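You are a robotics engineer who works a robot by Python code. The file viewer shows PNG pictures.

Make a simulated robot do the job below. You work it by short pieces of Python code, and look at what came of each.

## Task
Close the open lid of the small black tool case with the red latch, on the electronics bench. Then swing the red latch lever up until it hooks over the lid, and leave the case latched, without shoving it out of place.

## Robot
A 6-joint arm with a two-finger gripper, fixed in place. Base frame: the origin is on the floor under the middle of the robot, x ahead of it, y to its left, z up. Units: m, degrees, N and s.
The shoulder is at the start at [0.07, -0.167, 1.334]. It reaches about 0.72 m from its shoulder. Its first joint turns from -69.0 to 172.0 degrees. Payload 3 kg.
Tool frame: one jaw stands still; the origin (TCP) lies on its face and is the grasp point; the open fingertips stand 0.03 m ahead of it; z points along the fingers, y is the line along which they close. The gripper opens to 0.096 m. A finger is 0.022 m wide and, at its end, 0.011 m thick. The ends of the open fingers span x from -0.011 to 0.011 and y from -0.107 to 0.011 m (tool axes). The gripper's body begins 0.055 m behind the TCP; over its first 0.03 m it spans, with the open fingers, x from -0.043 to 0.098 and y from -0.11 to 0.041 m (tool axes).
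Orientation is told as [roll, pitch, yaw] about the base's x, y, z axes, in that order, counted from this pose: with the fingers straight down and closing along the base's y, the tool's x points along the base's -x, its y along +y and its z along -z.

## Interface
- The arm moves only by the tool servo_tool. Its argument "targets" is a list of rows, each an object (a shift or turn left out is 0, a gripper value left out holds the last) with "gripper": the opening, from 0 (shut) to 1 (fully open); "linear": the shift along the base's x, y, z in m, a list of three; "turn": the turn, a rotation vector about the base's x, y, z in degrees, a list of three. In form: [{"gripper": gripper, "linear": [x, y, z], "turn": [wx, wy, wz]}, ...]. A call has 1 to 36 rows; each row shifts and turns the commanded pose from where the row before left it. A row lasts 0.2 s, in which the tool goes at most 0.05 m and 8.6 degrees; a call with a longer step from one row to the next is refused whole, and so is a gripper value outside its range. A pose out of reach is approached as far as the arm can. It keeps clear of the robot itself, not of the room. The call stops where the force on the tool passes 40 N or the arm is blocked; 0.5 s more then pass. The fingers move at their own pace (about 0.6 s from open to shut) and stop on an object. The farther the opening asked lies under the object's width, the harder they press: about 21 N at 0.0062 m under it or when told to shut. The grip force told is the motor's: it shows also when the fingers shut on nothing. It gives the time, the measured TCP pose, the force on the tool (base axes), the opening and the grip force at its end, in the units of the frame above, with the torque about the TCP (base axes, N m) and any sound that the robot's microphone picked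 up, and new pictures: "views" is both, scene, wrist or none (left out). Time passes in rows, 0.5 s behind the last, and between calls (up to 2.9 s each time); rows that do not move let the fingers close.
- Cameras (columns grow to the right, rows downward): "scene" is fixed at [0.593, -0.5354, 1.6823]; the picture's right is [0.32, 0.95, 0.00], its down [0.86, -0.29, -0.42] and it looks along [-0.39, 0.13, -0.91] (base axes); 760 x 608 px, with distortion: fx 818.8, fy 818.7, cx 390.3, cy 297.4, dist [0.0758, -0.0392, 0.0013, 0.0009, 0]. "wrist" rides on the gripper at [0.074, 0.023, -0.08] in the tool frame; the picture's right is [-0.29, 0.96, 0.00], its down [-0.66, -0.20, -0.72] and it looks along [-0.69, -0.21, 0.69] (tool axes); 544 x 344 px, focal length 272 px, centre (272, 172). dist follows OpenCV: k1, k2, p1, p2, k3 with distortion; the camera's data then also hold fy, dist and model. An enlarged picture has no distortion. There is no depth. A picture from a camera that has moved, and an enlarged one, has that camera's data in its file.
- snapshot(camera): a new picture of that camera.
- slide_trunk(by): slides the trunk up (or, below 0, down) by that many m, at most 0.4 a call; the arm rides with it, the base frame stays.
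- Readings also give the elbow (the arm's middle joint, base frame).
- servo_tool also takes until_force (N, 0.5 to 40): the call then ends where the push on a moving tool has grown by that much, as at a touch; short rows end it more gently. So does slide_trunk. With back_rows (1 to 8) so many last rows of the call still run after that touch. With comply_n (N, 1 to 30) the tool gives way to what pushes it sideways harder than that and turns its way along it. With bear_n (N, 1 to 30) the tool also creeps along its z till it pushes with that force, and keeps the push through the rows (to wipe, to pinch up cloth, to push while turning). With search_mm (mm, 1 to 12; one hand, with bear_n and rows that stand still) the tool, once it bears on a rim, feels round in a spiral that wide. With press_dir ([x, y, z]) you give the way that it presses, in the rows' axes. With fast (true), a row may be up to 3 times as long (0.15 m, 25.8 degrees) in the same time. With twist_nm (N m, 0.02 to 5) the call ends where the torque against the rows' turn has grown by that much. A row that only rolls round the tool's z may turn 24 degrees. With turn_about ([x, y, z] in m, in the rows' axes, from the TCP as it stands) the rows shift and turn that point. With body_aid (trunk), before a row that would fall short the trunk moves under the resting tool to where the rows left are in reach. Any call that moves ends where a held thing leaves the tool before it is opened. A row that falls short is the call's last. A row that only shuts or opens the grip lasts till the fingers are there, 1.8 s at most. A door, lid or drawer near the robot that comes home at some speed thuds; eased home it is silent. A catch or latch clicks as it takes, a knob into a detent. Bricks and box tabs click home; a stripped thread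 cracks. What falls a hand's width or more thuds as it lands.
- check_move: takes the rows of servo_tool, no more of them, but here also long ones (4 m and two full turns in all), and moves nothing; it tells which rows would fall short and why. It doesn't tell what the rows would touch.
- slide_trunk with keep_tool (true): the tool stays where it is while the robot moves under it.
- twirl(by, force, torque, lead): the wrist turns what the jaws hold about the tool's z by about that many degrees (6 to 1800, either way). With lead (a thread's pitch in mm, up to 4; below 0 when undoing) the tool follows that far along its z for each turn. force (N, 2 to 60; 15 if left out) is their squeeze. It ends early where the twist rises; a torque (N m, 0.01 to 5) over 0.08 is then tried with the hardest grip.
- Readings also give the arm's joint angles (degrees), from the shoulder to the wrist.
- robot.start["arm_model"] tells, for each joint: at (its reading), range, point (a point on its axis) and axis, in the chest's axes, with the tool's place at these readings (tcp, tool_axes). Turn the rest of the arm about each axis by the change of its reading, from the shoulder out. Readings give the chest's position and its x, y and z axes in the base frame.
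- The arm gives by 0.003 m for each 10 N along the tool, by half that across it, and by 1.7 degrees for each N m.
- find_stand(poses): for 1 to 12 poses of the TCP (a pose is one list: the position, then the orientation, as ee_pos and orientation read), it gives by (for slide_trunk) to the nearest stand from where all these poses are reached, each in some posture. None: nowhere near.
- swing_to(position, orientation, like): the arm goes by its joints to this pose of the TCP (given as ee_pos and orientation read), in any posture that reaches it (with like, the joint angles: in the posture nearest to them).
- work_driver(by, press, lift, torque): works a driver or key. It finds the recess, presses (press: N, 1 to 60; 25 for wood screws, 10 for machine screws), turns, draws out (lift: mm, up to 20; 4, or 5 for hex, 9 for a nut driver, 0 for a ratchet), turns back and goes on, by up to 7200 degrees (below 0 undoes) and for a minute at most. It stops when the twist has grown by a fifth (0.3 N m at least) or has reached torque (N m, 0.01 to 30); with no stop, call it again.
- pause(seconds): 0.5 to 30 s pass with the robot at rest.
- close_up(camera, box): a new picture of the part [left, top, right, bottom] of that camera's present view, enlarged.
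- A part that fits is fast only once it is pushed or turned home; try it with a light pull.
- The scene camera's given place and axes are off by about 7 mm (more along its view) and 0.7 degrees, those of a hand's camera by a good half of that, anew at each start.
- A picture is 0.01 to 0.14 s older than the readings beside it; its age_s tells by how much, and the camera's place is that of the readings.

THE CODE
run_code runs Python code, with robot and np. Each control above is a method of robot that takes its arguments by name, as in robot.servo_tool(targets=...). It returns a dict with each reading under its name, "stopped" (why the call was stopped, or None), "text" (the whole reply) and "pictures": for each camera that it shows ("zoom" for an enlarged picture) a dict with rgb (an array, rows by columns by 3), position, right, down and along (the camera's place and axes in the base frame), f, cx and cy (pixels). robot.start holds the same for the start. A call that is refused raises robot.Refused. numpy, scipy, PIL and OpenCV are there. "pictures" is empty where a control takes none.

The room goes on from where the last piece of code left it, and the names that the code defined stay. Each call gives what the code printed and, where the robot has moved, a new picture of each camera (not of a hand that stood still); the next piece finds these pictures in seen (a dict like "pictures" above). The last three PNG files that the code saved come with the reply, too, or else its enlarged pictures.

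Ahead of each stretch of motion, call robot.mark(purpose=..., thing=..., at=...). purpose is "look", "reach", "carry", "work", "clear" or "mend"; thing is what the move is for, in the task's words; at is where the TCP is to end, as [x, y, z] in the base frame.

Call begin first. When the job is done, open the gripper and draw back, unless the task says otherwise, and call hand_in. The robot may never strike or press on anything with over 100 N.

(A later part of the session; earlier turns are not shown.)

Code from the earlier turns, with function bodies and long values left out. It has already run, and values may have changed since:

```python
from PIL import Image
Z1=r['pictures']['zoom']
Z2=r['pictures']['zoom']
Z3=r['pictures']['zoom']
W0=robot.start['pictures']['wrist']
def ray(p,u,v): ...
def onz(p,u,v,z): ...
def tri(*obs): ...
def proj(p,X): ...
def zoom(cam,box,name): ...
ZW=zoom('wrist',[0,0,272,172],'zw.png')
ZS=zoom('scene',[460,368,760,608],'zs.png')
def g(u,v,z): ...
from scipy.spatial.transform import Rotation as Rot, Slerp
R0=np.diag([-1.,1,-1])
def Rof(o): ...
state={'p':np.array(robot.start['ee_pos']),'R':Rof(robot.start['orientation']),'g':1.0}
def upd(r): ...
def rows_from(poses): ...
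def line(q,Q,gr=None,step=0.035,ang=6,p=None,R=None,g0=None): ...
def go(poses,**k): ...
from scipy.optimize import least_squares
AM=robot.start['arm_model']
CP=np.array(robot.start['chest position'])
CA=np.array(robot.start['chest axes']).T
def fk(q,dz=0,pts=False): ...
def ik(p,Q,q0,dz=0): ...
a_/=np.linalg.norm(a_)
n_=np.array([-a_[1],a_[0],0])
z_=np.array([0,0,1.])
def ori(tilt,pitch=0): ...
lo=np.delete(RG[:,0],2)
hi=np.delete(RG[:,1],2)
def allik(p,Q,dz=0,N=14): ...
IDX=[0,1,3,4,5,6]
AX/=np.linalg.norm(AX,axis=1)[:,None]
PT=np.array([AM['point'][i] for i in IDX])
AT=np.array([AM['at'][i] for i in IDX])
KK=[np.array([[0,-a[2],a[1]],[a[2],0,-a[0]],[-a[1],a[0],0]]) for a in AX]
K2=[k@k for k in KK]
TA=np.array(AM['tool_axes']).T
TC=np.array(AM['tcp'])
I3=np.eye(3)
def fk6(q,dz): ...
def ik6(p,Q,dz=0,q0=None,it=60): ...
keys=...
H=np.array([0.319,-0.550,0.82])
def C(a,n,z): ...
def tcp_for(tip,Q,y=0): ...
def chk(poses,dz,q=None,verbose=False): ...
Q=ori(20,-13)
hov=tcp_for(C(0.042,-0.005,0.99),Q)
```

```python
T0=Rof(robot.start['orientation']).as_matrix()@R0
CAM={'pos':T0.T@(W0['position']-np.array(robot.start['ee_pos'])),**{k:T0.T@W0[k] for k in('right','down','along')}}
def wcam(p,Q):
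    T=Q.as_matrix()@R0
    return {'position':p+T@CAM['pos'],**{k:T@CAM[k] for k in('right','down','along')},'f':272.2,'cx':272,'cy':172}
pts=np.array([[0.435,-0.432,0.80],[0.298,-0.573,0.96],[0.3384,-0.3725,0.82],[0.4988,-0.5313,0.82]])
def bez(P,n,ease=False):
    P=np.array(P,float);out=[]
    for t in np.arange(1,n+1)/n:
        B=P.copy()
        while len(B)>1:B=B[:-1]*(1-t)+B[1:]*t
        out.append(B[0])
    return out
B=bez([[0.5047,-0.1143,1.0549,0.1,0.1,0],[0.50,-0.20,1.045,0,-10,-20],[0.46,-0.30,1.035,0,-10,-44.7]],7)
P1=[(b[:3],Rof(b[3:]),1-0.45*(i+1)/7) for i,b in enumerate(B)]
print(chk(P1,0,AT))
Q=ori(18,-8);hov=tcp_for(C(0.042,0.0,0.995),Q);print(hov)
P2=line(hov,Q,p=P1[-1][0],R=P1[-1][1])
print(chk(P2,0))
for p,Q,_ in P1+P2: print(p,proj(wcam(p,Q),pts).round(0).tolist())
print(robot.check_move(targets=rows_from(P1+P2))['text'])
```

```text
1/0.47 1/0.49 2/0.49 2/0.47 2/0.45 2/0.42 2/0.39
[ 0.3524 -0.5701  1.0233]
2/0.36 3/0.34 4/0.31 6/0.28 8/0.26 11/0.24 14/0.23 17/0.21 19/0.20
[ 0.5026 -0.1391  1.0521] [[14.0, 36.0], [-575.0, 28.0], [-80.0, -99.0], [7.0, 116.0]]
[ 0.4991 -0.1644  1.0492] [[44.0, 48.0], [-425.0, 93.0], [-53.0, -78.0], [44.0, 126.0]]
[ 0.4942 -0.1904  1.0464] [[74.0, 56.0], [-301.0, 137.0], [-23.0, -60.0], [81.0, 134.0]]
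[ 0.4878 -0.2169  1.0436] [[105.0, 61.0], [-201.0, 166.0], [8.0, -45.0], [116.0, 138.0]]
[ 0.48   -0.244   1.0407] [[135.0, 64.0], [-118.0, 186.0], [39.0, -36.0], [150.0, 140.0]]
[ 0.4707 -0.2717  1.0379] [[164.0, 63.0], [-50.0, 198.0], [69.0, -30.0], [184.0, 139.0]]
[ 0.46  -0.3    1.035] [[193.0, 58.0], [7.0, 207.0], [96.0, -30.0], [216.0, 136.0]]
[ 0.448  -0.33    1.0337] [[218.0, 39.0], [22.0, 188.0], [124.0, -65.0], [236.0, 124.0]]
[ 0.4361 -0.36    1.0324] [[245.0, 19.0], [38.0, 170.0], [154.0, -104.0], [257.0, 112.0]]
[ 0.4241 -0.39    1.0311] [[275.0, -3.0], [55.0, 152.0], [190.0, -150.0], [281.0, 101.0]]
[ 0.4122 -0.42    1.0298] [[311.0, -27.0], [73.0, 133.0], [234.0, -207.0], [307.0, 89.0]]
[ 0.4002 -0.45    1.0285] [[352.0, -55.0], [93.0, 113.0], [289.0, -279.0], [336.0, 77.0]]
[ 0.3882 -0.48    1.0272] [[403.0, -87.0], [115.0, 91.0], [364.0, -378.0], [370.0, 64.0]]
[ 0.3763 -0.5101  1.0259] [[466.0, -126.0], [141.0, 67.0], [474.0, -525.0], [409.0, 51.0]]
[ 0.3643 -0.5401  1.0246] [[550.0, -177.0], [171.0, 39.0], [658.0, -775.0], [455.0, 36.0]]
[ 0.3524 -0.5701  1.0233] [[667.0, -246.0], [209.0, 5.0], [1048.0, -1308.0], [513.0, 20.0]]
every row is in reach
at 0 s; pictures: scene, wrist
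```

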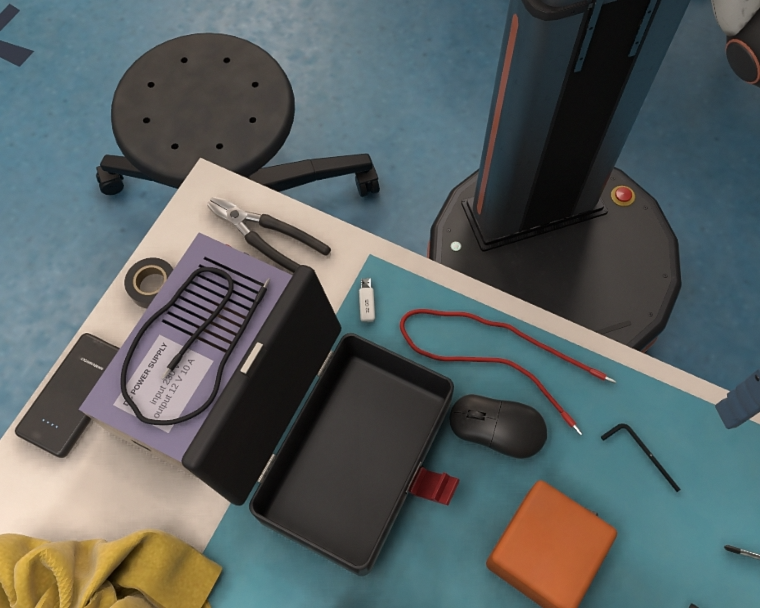

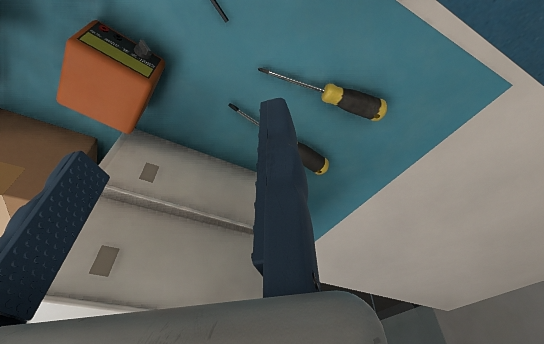

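```python
robot.mark(purpose='reach',thing='open lid of the black tool case',at=[0.448,-0.33,1.034])
r=go(P1+P2[:1],views='both')
S1=r['pictures']['scene'];W1=r['pictures']['wrist'];pose1=(state['p'].copy(),state['R'])
ZW1=zoom('wrist',[160,0,280,76],'zw1.png')
ZW1b=zoom('wrist',[0,0,380,240],'zw1b.png')
Image.fromarray((255*(W1['rgb']/255.)**0.55).astype(np.uint8)).resize((1632,1032),Image.LANCZOS).save('w1g.png')
```

```text
time_s: 2.5
ee_pos: [0.4485, -0.3308, 1.033]
orientation: [-2.1, -9.8, -44.5]
force: [-0.4, 0.0, -0.4]
wrist_torque: [-0.01, 0.03, -0.01]
finger_gap: 0.0521
grasp_force: 0.1
joint angles: [22.0, 17.3, 0.0, 96.6, 8.8, -112.8, 42.8]
elbow: [0.1902, -0.2444, 1.1113]
joints allow a turn about the tool's z of: [130.0, -210.0]
trunk travel left (down, up): [-0.911, 0.029]
chest position: [0.0006, -0.0022, 1.3342]
chest axes: [[1.0, 0.0, -0.0006], [0.0, 1.0, 0.0021], [0.0006, -0.0021, 1.0]]
at 3 s; pictures: scene, wrist, zw1.png, zw1b.png, w1g.png
```

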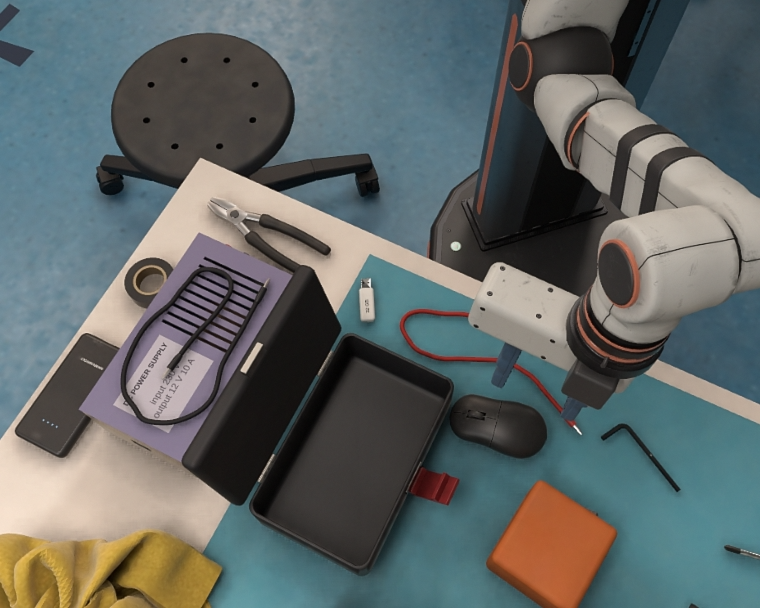

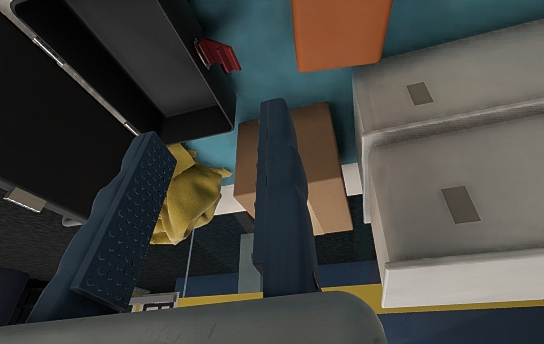

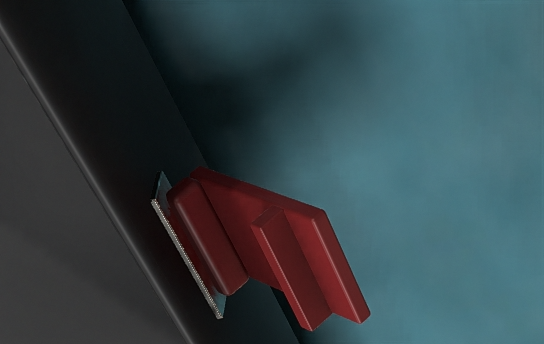

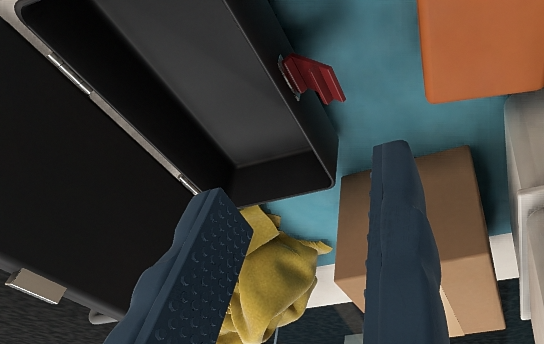

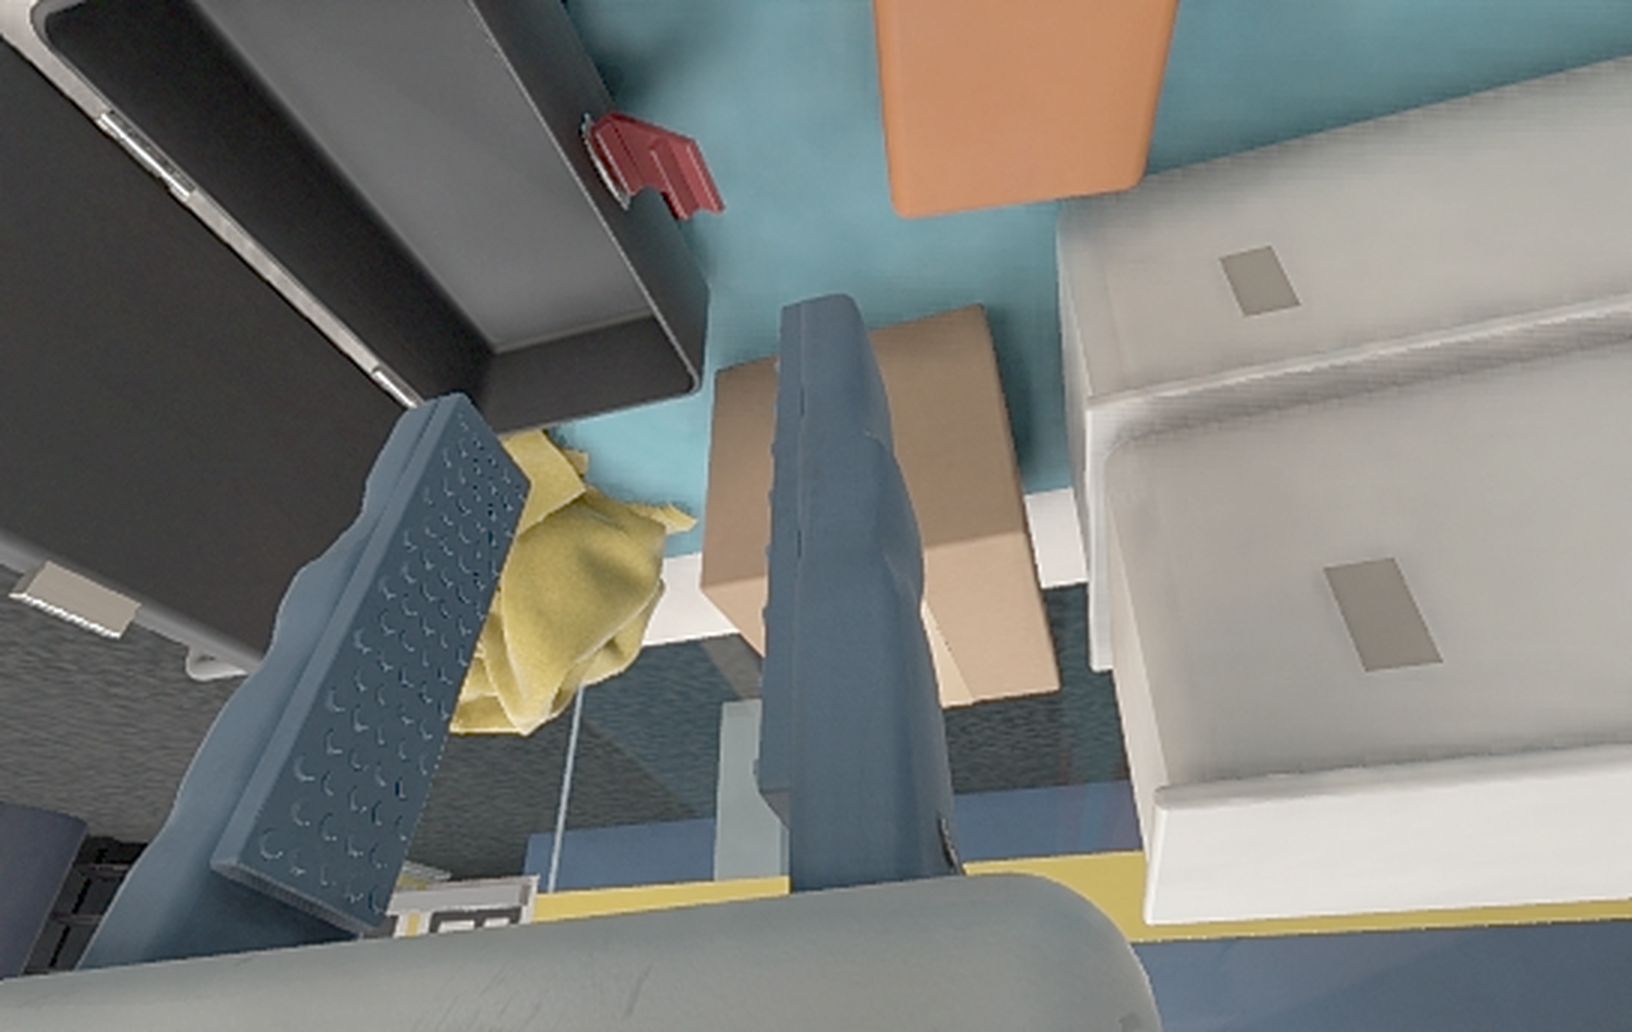

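```python
def zoomg(cam,box,name,gam=0.6,sc=2):
    z=robot.close_up(camera=cam,box=box)['pictures']['zoom']
    im=Image.fromarray((255*(z['rgb']/255.)**gam).astype(np.uint8)); im.resize((im.width*sc,im.height*sc),Image.LANCZOS).save(name)
    z=dict(z); z['f']*=sc; z['cx']=z['cx']*sc; z['cy']=z['cy']*sc
    return z
ZK=zoomg('wrist',[0,160,120,236],'zk.png')
ZF=zoomg('scene',[470,320,610,432],'zf.png',sc=1)
ZL=zoomg('wrist',[175,28,255,79],'zl.png')
def loc(X): return np.array([(X-H)@a_,(X-H)@n_,X[2]])
for nm,s,w in [('plate near top',(322,173),(154,201)),('plate far top',(230,358),(220,318)),('tip near',(556,273),(313,220)),('tip far',(482,432),(360,323)),('hook near',(470,238),(256,227)),('hook far',(396,400),(307,330))]:
    X,e=tri((Z2,*s),(ZW1,*w));print(nm,X,loc(X),e)
for nm,s,w in [('hinge1 a',(763,390),(104,117)),('hinge1 b',(720,474),(189,199)),('hinge2 a',(562,748),(378,370)),('corner',(868,1148),(697,390))]:
    X,e=tri((Z1,s[0]/2,s[1]/2),(W1,w[0]/3,w[1]/3));print(nm,X,loc(X),e)
```

```text
plate near top [ 0.4134 -0.4395  0.82  ] [-0.0106  0.1449  0.82  ] [0.0023189507048945843, 0.0023189507048946684]
plate far top [ 0.4372 -0.4639  0.8194] [0.0236 0.1443 0.8194] [0.0022549581633312344, 0.002254958163331202]
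tip near [ 0.4452 -0.4117  0.8436] [-0.0075  0.187   0.8436] [0.0018936824182455003, 0.0018936824182455277]
tip far [ 0.4649 -0.4317  0.8432] [0.0206 0.1867 0.8432] [0.0017741209105643552, 0.0017741209105643114]
hook near [ 0.4349 -0.4223  0.8391] [-0.0074  0.1723  0.8391] [0.002170025913647364, 0.002170025913647333]
hook far [ 0.4551 -0.4425  0.8389] [0.0213 0.1721 0.8389] [0.0018185248649489122, 0.0018185248649488122]
hinge1 a [ 0.2721 -0.495   0.8375] [-0.0721  0.0061  0.8375] [0.0032576047509646367, 0.0032576047509646454]
hinge1 b [ 0.2952 -0.5156  0.8401] [-0.0411  0.0078  0.8401] [0.0031009730447695482, 0.003100973044769593]
hinge2 a [ 0.3612 -0.5843  0.8358] [0.0541 0.0052 0.8358] [0.002968685124840043, 0.0029686851248399357]
corner [ 0.4966 -0.5325  0.8331] [0.114  0.1373 0.8331] [0.0009223418631487498, 0.0009223418631487756]
at 3 s; pictures: zk.png, zf.png, zl.png
```

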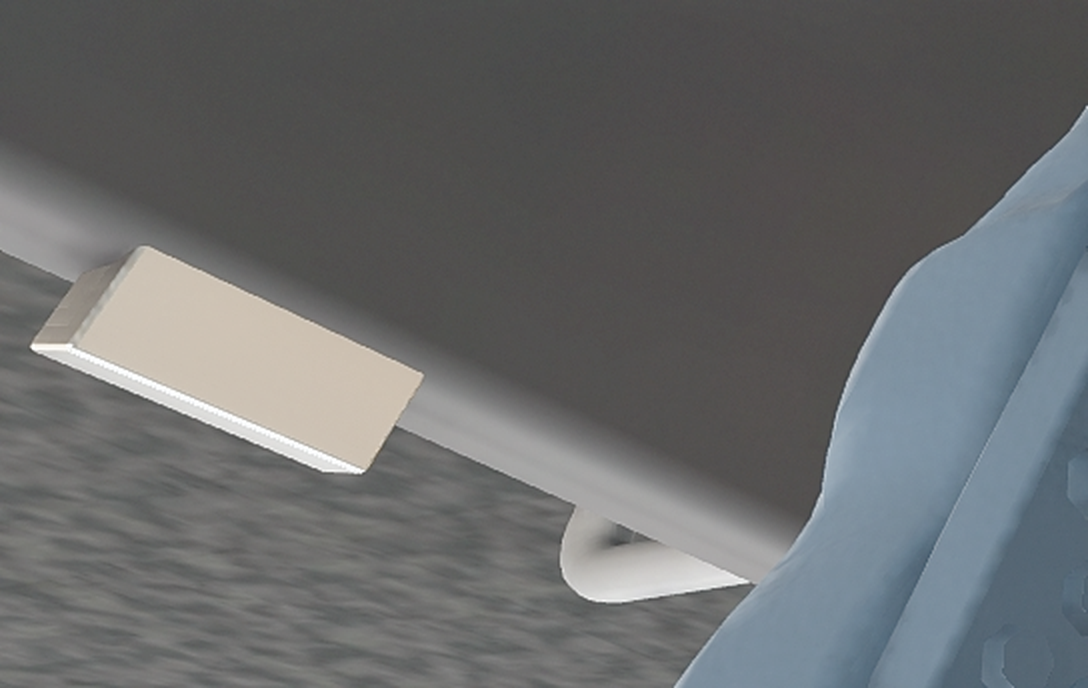

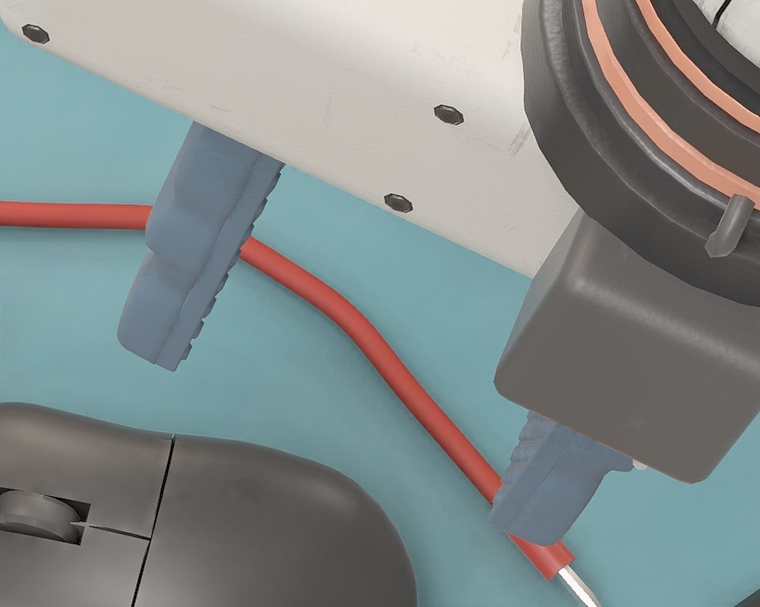

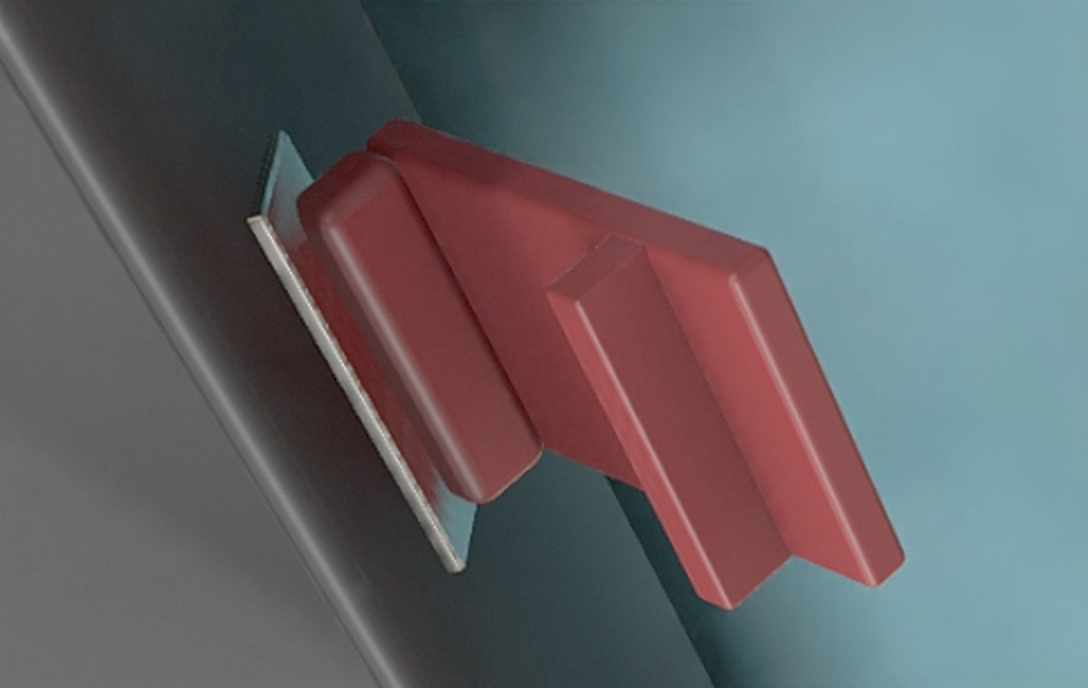

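```python
pose0=(np.array(robot.start['ee_pos']),Rof(robot.start['orientation']))
def tp(pose,v): return pose[0]+pose[1].as_matrix()@R0@np.array(v)
known=[('s',ZF,(489,520),tp(pose1,[-0.011,0,0.03])),('s',ZF,(175,371),tp(pose1,[-0.011,-0.0521,0.03])),
 ('w',W1,(783/3,307/3),tp(pose1,[0.011,0,0.03])),('w',W1,(465/3,394/3),tp(pose1,[0.011,-0.0521,0.03])),('w',W1,(530/3,485/3),tp(pose1,[-0.011,-0.0521,0.03])),
 ('w',W0,(81,151),tp(pose0,[0.011,-0.0959,0.03])),('w',W0,(110,177),tp(pose0,[-0.011,-0.0959,0.03]))]
for c,p,uv,X in known: print(c,np.round(uv,1),proj(p,X))
F={}
for nm,s,w in [('plate near top',(322,173),(256,219)),('plate far top',(230,358),(457,571)),('tip near',(556,273),(735,278)),('tip far',(482,432),(874,586)),('tipo near',(567,283),(768,249)),('tipo far',(493,445),(905,559)),('hook near',(478,240),(577,304)),('hook far',(403,402),(730,609))]:
    F[nm]=[('s',Z2,s),('w',ZL,w)]
for nm,s,w in [('hinge1 a',(763,390),(104,117)),('hinge1 b',(720,474),(189,199)),('hinge2 a',(562,748),(378,370))]:
    F[nm]=[('s',Z1,(s[0]/2,s[1]/2)),('w',W1,(w[0]/3,w[1]/3))]
for nm,s,w in [('keep in near',(298,259),(73,345)),('keep in far',(218,393),(366,472)),('keep out near',(274,248),(32,346)),('keep out far',(192,382),(325,472))]:
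    F[nm]=[('s',Z3,s),('w',ZK,w)]
F['hex']=[('s',ZS,(554,310)),('w',ZW,(454,42))]
F['sd']=[('s',ZS,(665,450)),('w',ZW,(516,139))]
def corr(p,x):
    M=np.array([p['right'],p['down'],p['along']]).T
    M2=M@Rot.from_rotvec(x[3:]).as_matrix();q=dict(p)
    q['position']=np.array(p['position'])+M@x[:3];q['right'],q['down'],q['along']=M2.T;return q
def res(x):
    X={'s':x[:6],'w':x[6:]};o=[x[:3]/[0.005,0.005,0.009],x[3:6]/np.radians(0.5),x[6:9]/0.003,x[9:]/np.radians(0.3)]
    for c,p,uv,P in known:
        oo,d=ray(corr(p,X[c]),*uv);o.append(np.cross(P-oo,d)/0.001)
    for nm,ob in F.items():
        (o1,d1),(o2,d2)=[ray(corr(p,X[c]),*uv) for c,p,uv in ob];nn=np.cross(d1,d2)
        o.append([(o1-o2)@nn/np.linalg.norm(nn)/0.0008])
    return np.concatenate(o)
sol=least_squares(res,np.zeros(12),x_scale=0.005);XC={'s':sol.x[:6],'w':sol.x[6:]};print(sol.x,sol.cost)
PF={}
for nm,ob in F.items():
    X,e=tri(*[(corr(p,XC[c]),*uv) for c,p,uv in ob]);PF[nm]=X;print(nm,X,loc(X),round(e[0],4))
```

```text
s [489 520] [[466.9084 583.1722]]
s [175 371] [[161.0756 437.7184]]
w [261.  102.3] [[263.6556  96.3987]]
w [155.  131.3] [[163.1995 123.9539]]
w [176.7 161.7] [[185.9979 155.3408]]
w [ 81 151] [[ 97.5995 145.2556]]
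w [110 177] [[125.0518 172.3171]]
[-0.0019  0.0034  0.0017 -0.0111 -0.0019 -0.0067  0.0021 -0.0037  0.0069
  0.0019  0.0024 -0.003 ] 11.90982641762219
plate near top [ 0.4195 -0.4452  0.8057] [-0.0022  0.1452  0.8057] 0.0002
plate far top [ 0.4441 -0.4697  0.8057] [0.0325 0.145  0.8057] 0.0
tip near [ 0.4519 -0.4168  0.8297] [0.0008 0.1881 0.8297] 0.0
tip far [ 0.472  -0.437   0.8297] [0.0293 0.1879 0.8297] 0.0001
tipo near [ 0.4536 -0.4152  0.8269] [0.0009 0.1905 0.8269] 0.0001
tipo far [ 0.474  -0.4356  0.8265] [0.0298 0.1903 0.8265] 0.0001
hook near [ 0.4423 -0.4266  0.8265] [0.001  0.1744 0.8265] 0.0001
hook far [ 0.463  -0.4471  0.8263] [0.03   0.1744 0.8263] 0.0001
hinge1 a [ 0.2773 -0.5012  0.8257] [-0.064   0.0053  0.8257] 0.0001
hinge1 b [ 0.3007 -0.522   0.8283] [-0.0327  0.007   0.8283] 0.0
hinge2 a [ 0.3677 -0.5913  0.8238] [0.0637 0.0048 0.8238] 0.0001
keep in near [ 0.304  -0.5654  0.9686] [ 0.0002 -0.0215  0.9686] 0.0001
keep in far [ 0.326  -0.587   0.9689] [ 0.031  -0.0214  0.9689] 0.0001
keep out near [ 0.2999 -0.5693  0.9678] [-0.     -0.0272  0.9678] 0.0001
keep out far [ 0.3217 -0.5912  0.968 ] [ 0.0309 -0.0274  0.968 ] 0.0001
hex [ 0.5268 -0.1791  0.7547] [-0.113   0.4099  0.7547] 0.0002
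sd [ 0.5957 -0.1619  0.7588] [-0.0761  0.4705  0.7588] 0.0002
at 3 s; pictures: none, as the robot has not moved
```

```python
ZT=zoomg('wrist',[120,80,320,206],'zt.png')
Image.fromarray((255*(W0['rgb']/255.)**0.55).astype(np.uint8)).resize((1632,1032),Image.LANCZOS).save('w0g.png')
ZH=zoomg('wrist',[0,0,250,158],'zh.png',gam=0.5)
```

```text
at 3 s; pictures: zt.png, w0g.png, zh.png
```

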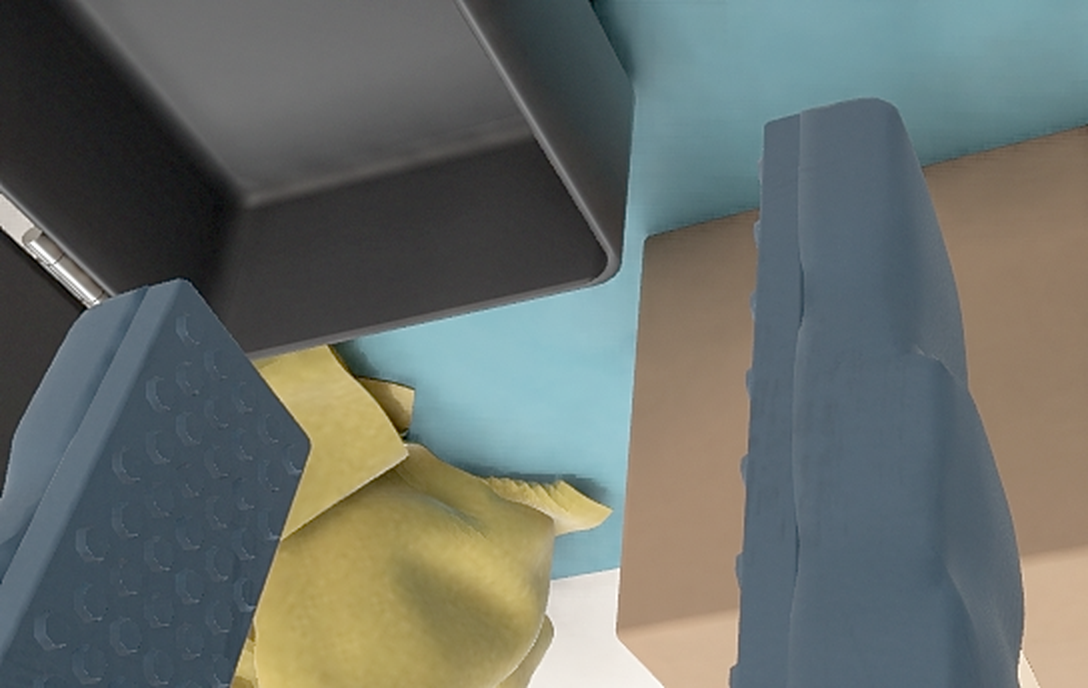

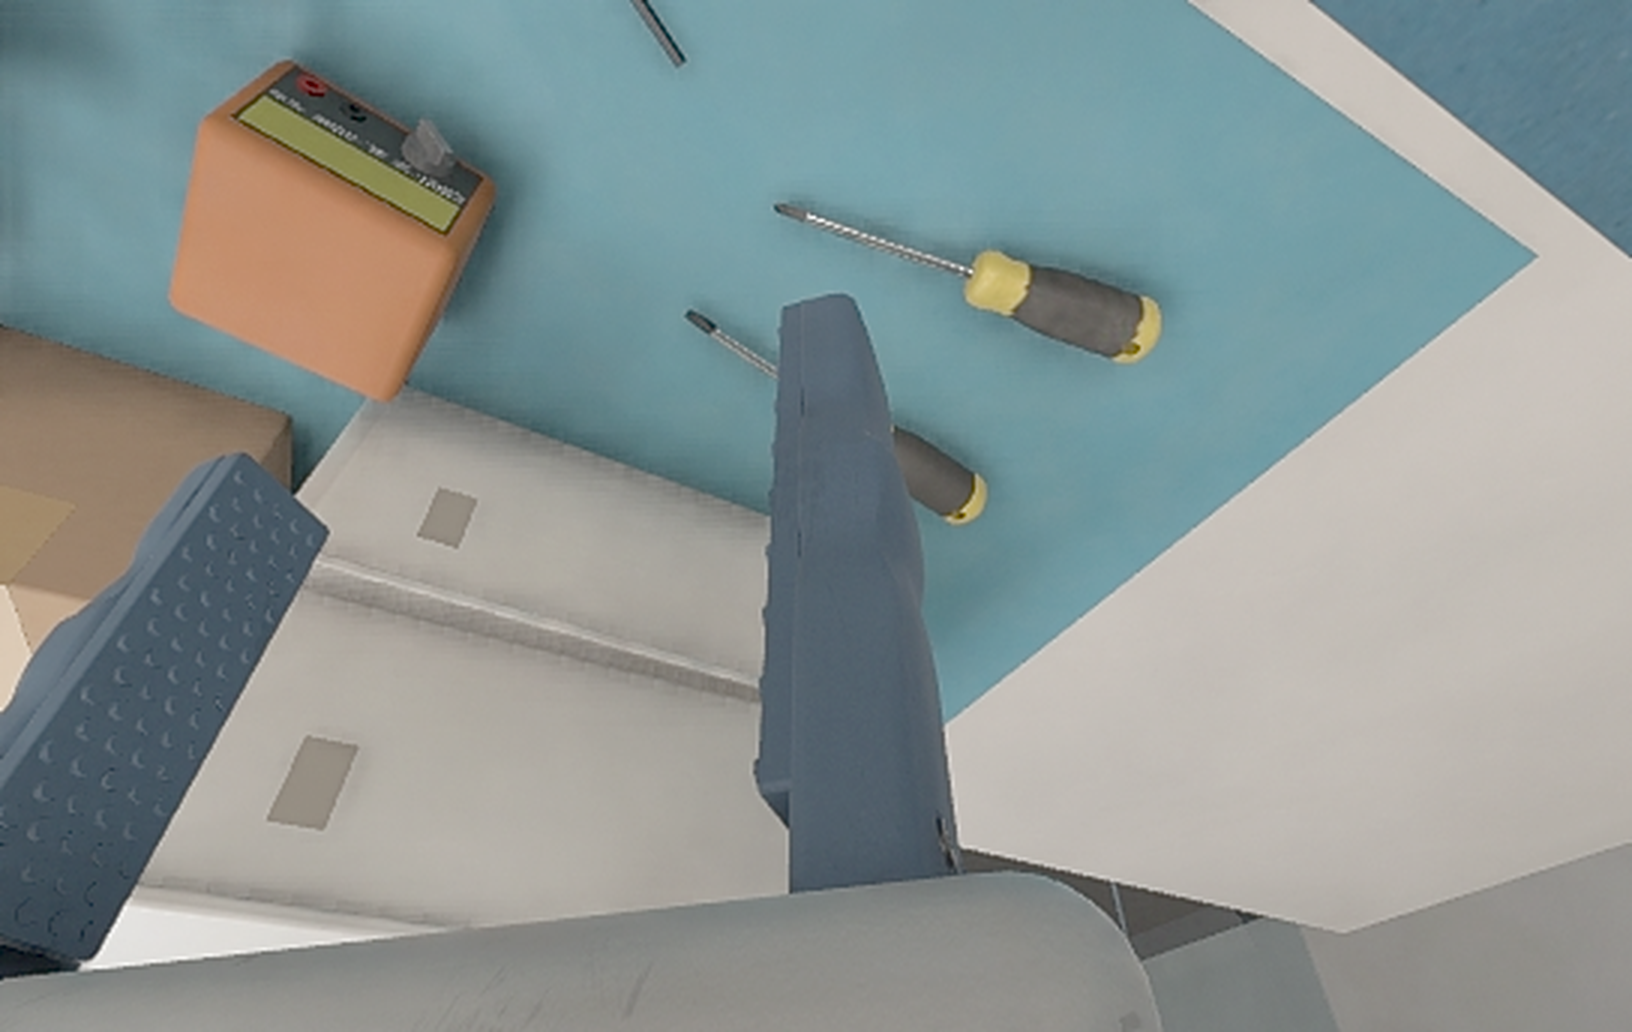

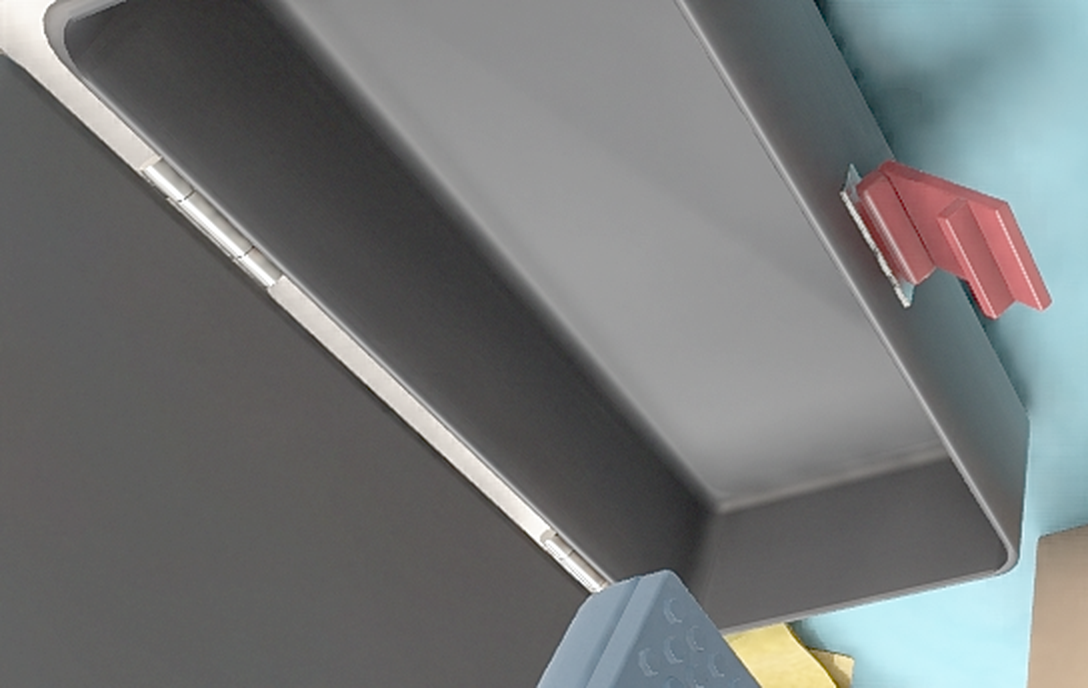

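```python
for i,(u,v) in enumerate(zip([(439,488),(477,496),(457,549),(417,537),(307,736),(358,745),(323,829),(266,821)],[(1220,257),(1271,246),(1300,305),(1246,317),(1323,568),(1394,558),(1442,661),(1367,670)])):
    F[f'lab{i}']=[('w',W0,(u[0]/3,u[1]/3)),('w',W1,(v[0]/3,v[1]/3))]
for k in ('hinge1 a','hinge1 b','hinge2 a'): F.pop(k,None)
F['kn1']=[('s',Z3,(611,320)),('w',ZH,(183,200))]
F['kn2']=[('s',Z3,(579,377)),('w',ZH,(244,258))]
F['kn3']=[('s',Z1,(275.5,383.5)),('w',ZT,(57,265))]
F['cloth']=[('s',Z1,(387/2,1138/2)),('w',ZT,(408,455))]
kn=[('s',ZF,(489,520),pose1,-1,0),('s',ZF,(175,371),pose1,-1,0.0521),
 ('w',ZT,(765,123),pose1,1,0),('w',ZT,(183,277),pose1,1,0.0521),('w',ZT,(313,443),pose1,-1,0.0521),
 ('w',W0,(244/3,452/3),pose0,1,0.0959),('w',W0,(330/3,532/3),pose0,-1,0.0959)]
def res(x):
    X={'s':x[:6],'w':x[6:12]};o=[x[:3]/[0.005,0.005,0.009],x[3:6]/np.radians(0.5),x[6:9]/[0.003,0.003,0.005],x[9:12]/np.radians(0.3),x[12:]/0.001]
    for c,p,uv,ps,sx,gp in kn:
        P=tp(ps,[sx*(0.011+x[12]),(-gp-x[13]) if gp else x[13],0.03+x[14]])
        oo,d=ray(corr(p,X[c]),*uv);o.append(np.cross(P-oo,d)/(0.001 if c=='s' else 0.0004))
    for nm,ob in F.items():
        obs=[(corr(p,X[c]),*uv) for c,p,uv in ob];P,_=tri(*obs)
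        for b in obs:
            oo,d=ray(*b);o.append(np.cross(P-oo,d)/0.0007)
    return np.concatenate(o)
def fit(show=True):
    global XC,PF
    sol=least_squares(res,np.zeros(15),x_scale=0.005,loss='soft_l1');XC={'s':sol.x[:6],'w':sol.x[6:12]};print(sol.x,sol.cost)
    PF={}
    for nm,ob in F.items():
        X,e=tri(*[(corr(p,XC[c]),*uv) for c,p,uv in ob]);PF[nm]=X
        if show: print(nm,X,loc(X),round(max(e),4))
fit()
cs=lambda p:corr(p,XC['s']);cw=lambda p:corr(p,XC['w'])
zr=PF['kn1'][2]
for q in [(818,315),(1200,490),(878,1162),(468,940)]: print('rim',loc(onz(cs(Z1),q[0]/2,q[1]/2,zr)))
for q in [(690,92),(280,805),(650,88),(243,772)]: print('lid',loc(onz(cs(Z1),q[0]/2,q[1]/2,PF['keep in near'][2]-0.015)))
for s,w in [((208,292),(135,82)),((395,415),(308,165)),((80,485),(115,203))]: print('orange',loc(tri((cs(ZS),*s),(cw(ZW),*w))[0]))
```

```text
[-0.0017  0.0038 -0.0025 -0.0098 -0.005  -0.0194  0.0014 -0.0031  0.0094
  0.005   0.0013 -0.0034 -0.001   0.0001 -0.0004] 57.564441198404964
plate near top [ 0.4193 -0.4453  0.8067] [-0.0023  0.1449  0.8067] 0.0002
plate far top [ 0.4439 -0.4697  0.8064] [0.0324 0.1449 0.8064] 0.0003
tip near [ 0.4514 -0.4167  0.8315] [0.0004 0.1879 0.8315] 0.0002
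tip far [ 0.4715 -0.4366  0.831 ] [0.0287 0.1878 0.831 ] 0.0005
tipo near [ 0.4531 -0.415   0.8287] [0.0004 0.1902 0.8287] 0.0001
tipo far [ 0.4735 -0.4353  0.8279] [0.0292 0.1902 0.8279] 0.0006
hook near [ 0.4419 -0.4265  0.828 ] [0.0006 0.1742 0.828 ] 0.0
hook far [ 0.4626 -0.4468  0.8274] [0.0296 0.1743 0.8274] 0.0005
keep in near [ 0.3039 -0.568   0.967 ] [ 0.0019 -0.0234  0.967 ] 0.0001
keep in far [ 0.3261 -0.5894  0.9672] [ 0.0328 -0.023   0.9672] 0.0001
keep out near [ 0.2997 -0.572   0.9662] [ 0.0017 -0.0292  0.9662] 0.0001
keep out far [ 0.3218 -0.5937  0.9663] [ 0.0327 -0.0291  0.9663] 0.0003
hex [ 0.5246 -0.1787  0.7619] [-0.1149  0.4086  0.7619] 0.0005
sd [ 0.5923 -0.1614  0.7666] [-0.0789  0.4685  0.7666] 0.0
lab0 [ 0.6597 -0.3667  0.8217] [0.1134 0.3698 0.8217] 0.0001
lab1 [ 0.6729 -0.3533  0.8205] [0.1133 0.3887 0.8205] 0.0011
lab2 [ 0.6742 -0.354   0.8551] [0.1148 0.3891 0.8551] 0.0001
lab3 [ 0.6606 -0.3674  0.8554] [0.1145 0.3701 0.8554] 0.0
lab4 [ 0.6606 -0.3768  0.9617] [0.1211 0.3633 0.9617] 0.0003
lab5 [ 0.6723 -0.3616  0.9625] [0.1187 0.3824 0.9625] 0.0002
lab6 [ 0.6733 -0.3623  0.9966] [0.1199 0.3826 0.9966] 0.0001
lab7 [ 0.66   -0.3762  0.9969] [0.1203 0.3633 0.9969] 0.0004
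kn1 [ 0.2827 -0.5077  0.8252] [-0.0555  0.0046  0.8252] 0.0002
kn2 [ 0.294  -0.5186  0.8255] [-0.0398  0.0048  0.8255] 0.0001
kn3 [ 0.3742 -0.5971  0.8254] [0.0724 0.0053 0.8254] 0.0002
cloth [ 0.4711 -0.667   0.8092] [0.1904 0.0238 0.8092] 0.0104
rim [-0.0935  0.0068  0.8252]
rim [-0.0964  0.1415  0.8252]
rim [0.1273 0.1457 0.8252]
rim [0.1275 0.0094 0.8252]
lid [-0.095  -0.0289  0.952 ]
lid [ 0.1296 -0.0222  0.952 ]
lid [-0.0909 -0.0396  0.952 ]
lid [ 0.1267 -0.0352  0.952 ]
orange [-0.0373  0.2651  0.8235]
orange [-0.0273  0.3535  0.8166]
orange [0.0556 0.2504 0.8198]
at 3 s; pictures: none, as the robot has not moved
```

```python
F.pop('cloth');fit(False)
for k in ('kn1','kn3','keep in near','keep in far','tipo near','tipo far','hex'):print(k,loc(PF[k]))
for pit in (-8,-12,-16,-20):
  for dz in (0,-0.06,-0.09,-0.12):
    s=''
    for (n,z,t) in [(0.0,0.985,15),(-0.012,0.935,10),(-0.012,0.935,20),(0.09,0.91,25),(0.145,0.815,30),(0.145,0.815,40)]:
        Q=ori(t,pit);q,m,sv=ik6(tcp_for(C(0.058,n,z),Q),Q,dz); s+=f' {m:4.0f}/{sv:.2f}'
    Q=ori(20,pit);q,m,sv=ik6(tcp_for(C(0.015,0.19,0.81),Q),Q,dz); s+=f' | {m:4.0f}/{sv:.2f}'
    print(pit,f'{dz:5.2f}',s)
Q=ori(12,-11);P=line(tcp_for(C(0.035,0.075,1.0),Q),Q,0.48)
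print(chk(P,0))
for p,Q,_ in P: print(p,proj(wcam(p,Q),[PF['keep in near'],C(0.128,-0.025,0.952),PF['kn3']]).round(0).tolist())
```

```text
[-0.0019  0.0033  0.0005 -0.0111 -0.0031 -0.0137  0.0012 -0.0031  0.0079
  0.0042  0.0049 -0.0044 -0.0008  0.0003 -0.0004] 16.26196796780874
kn1 [-0.0557  0.0061  0.8266]
kn3 [0.0719 0.0064 0.8266]
keep in near [ 0.0013 -0.0219  0.9681]
keep in far [ 0.0321 -0.0216  0.9683]
tipo near [0.0007 0.1906 0.8279]
tipo far [0.0294 0.1905 0.8273]
hex [-0.1141  0.4094  0.7581]
-8  0.00    24/0.19   35/0.16   34/0.17  -99/0.00  -99/0.00  -99/0.00 |  -99/0.00
-8 -0.06    15/0.17   26/0.17   22/0.20   24/0.20  -99/0.00  -99/0.00 |  -99/0.00
-8 -0.09    10/0.16   22/0.15   17/0.19   18/0.23  -99/0.00  -99/0.00 |   32/0.18
-8 -0.12     6/0.15   19/0.13   12/0.17   12/0.25  -99/0.00  -99/0.00 |   24/0.25
-12  0.00    27/0.20   38/0.20   35/0.22   31/0.15  -99/0.00  -99/0.00 |  -99/0.00
-12 -0.06    20/0.15   32/0.16   24/0.21   24/0.26  -99/0.00  -99/0.00 |   31/0.16
-12 -0.09    16/0.13   30/0.12   20/0.18   18/0.28  -99/0.00  -99/0.00 |   31/0.25
-12 -0.12    12/0.11   30/0.08   16/0.16   13/0.29  -99/0.00  -99/0.00 |   24/0.30
-16  0.00    31/0.20   43/0.22   37/0.24   38/0.22  -99/0.00  -99/0.00 |  -99/0.00
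-16 -0.06    28/0.11   40/0.13   28/0.20   25/0.30  -99/0.00  -99/0.00 |   37/0.23
-16 -0.09    28/0.05   45/0.03   25/0.16   19/0.31  -99/0.00  -99/0.00 |   32/0.30
-16 -0.12   -99/0.00  -99/0.00   23/0.12   14/0.31   30/0.17  -99/0.00 |   26/0.34
-20  0.00    37/0.18   48/0.22   40/0.26   39/0.27  -99/0.00  -99/0.00 |  -99/0.00
-20 -0.06   -99/0.00   48/0.06   33/0.18   26/0.33  -99/0.00  -99/0.00 |   36/0.28
-20 -0.09   -99/0.00  -99/0.00   32/0.12   21/0.33   27/0.15  -99/0.00 |   34/0.34
-20 -0.12   -99/0.00  -99/0.00  -99/0.00   16/0.32   36/0.23   17/0.09 |   28/0.38
4/0.34 5/0.32 8/0.30 10/0.28 13/0.26 16/0.25
[ 0.4399 -0.3611  1.0323] [[35.0, 175.0], [135.0, 215.0], [152.0, 111.0]]
[ 0.4313 -0.3915  1.0316] [[46.0, 155.0], [147.0, 203.0], [166.0, 95.0]]
[ 0.4227 -0.4218  1.0309] [[57.0, 133.0], [161.0, 190.0], [182.0, 77.0]]
[ 0.4141 -0.4522  1.0302] [[70.0, 109.0], [176.0, 178.0], [200.0, 58.0]]
[ 0.4055 -0.4825  1.0295] [[85.0, 82.0], [192.0, 166.0], [221.0, 38.0]]
[ 0.3969 -0.5129  1.0288] [[102.0, 49.0], [211.0, 153.0], [244.0, 15.0]]
at 3 s; pictures: none, as the robot has not moved
```

```python
Q=ori(15,-12);P=line(tcp_for(C(0.04,0.055,0.995),Q),Q,0.48)
print(chk(P,0), chk(P[-1:],-0.06), chk(P[-1:],-0.11))
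robot.mark(purpose='reach',thing='open lid of the black tool case',at=P[-1][0].tolist())
r=go(P,views='both')
S2=r['pictures']['scene'];W2=r['pictures']['wrist'];pose2=(state['p'].copy(),state['R'])
ZK2=zoomg('wrist',[40,0,280,152],'zk2.png')
def savew(W,name='wg.png',gam=0.55): Image.fromarray((255*(W['rgb']/255.)**gam).astype(np.uint8)).resize((1632,1032),Image.LANCZOS).save(name)
savew(W2)
for k in PF:
    if 'keep' in k: print(k,proj(cw(ZK2),PF[k]))
```

```text
4/0.34 6/0.32 8/0.29 11/0.28 15/0.26 18/0.24 10/0.19 2/0.16
time_s: 4.3
ee_pos: [0.3858, -0.527, 1.022]
orientation: [-15.1, -11.6, -41.3]
force: [0.1, 0.6, 0.2]
wrist_torque: [-0.01, 0.01, 0.04]
finger_gap: 0.0463
grasp_force: 0.0
joint angles: [14.9, 46.9, 0.0, 79.9, 26.3, -96.6, 32.9]
elbow: [0.1412, -0.3602, 1.1654]
joints allow a turn about the tool's z of: [140.0, -200.0]
trunk travel left (down, up): [-0.911, 0.029]
chest position: [0.0004, -0.0026, 1.3342]
chest axes: [[1.0, 0.0, -0.0005], [0.0, 1.0, 0.0024], [0.0005, -0.0024, 1.0]]
keep in near [[305.62   156.7337]]
keep in far [[495.5097 381.8107]]
keep out near [[268.1901 158.212 ]]
keep out far [[460.317  380.2105]]
at 4 s; pictures: scene, wrist, zk2.png, wg.png
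```

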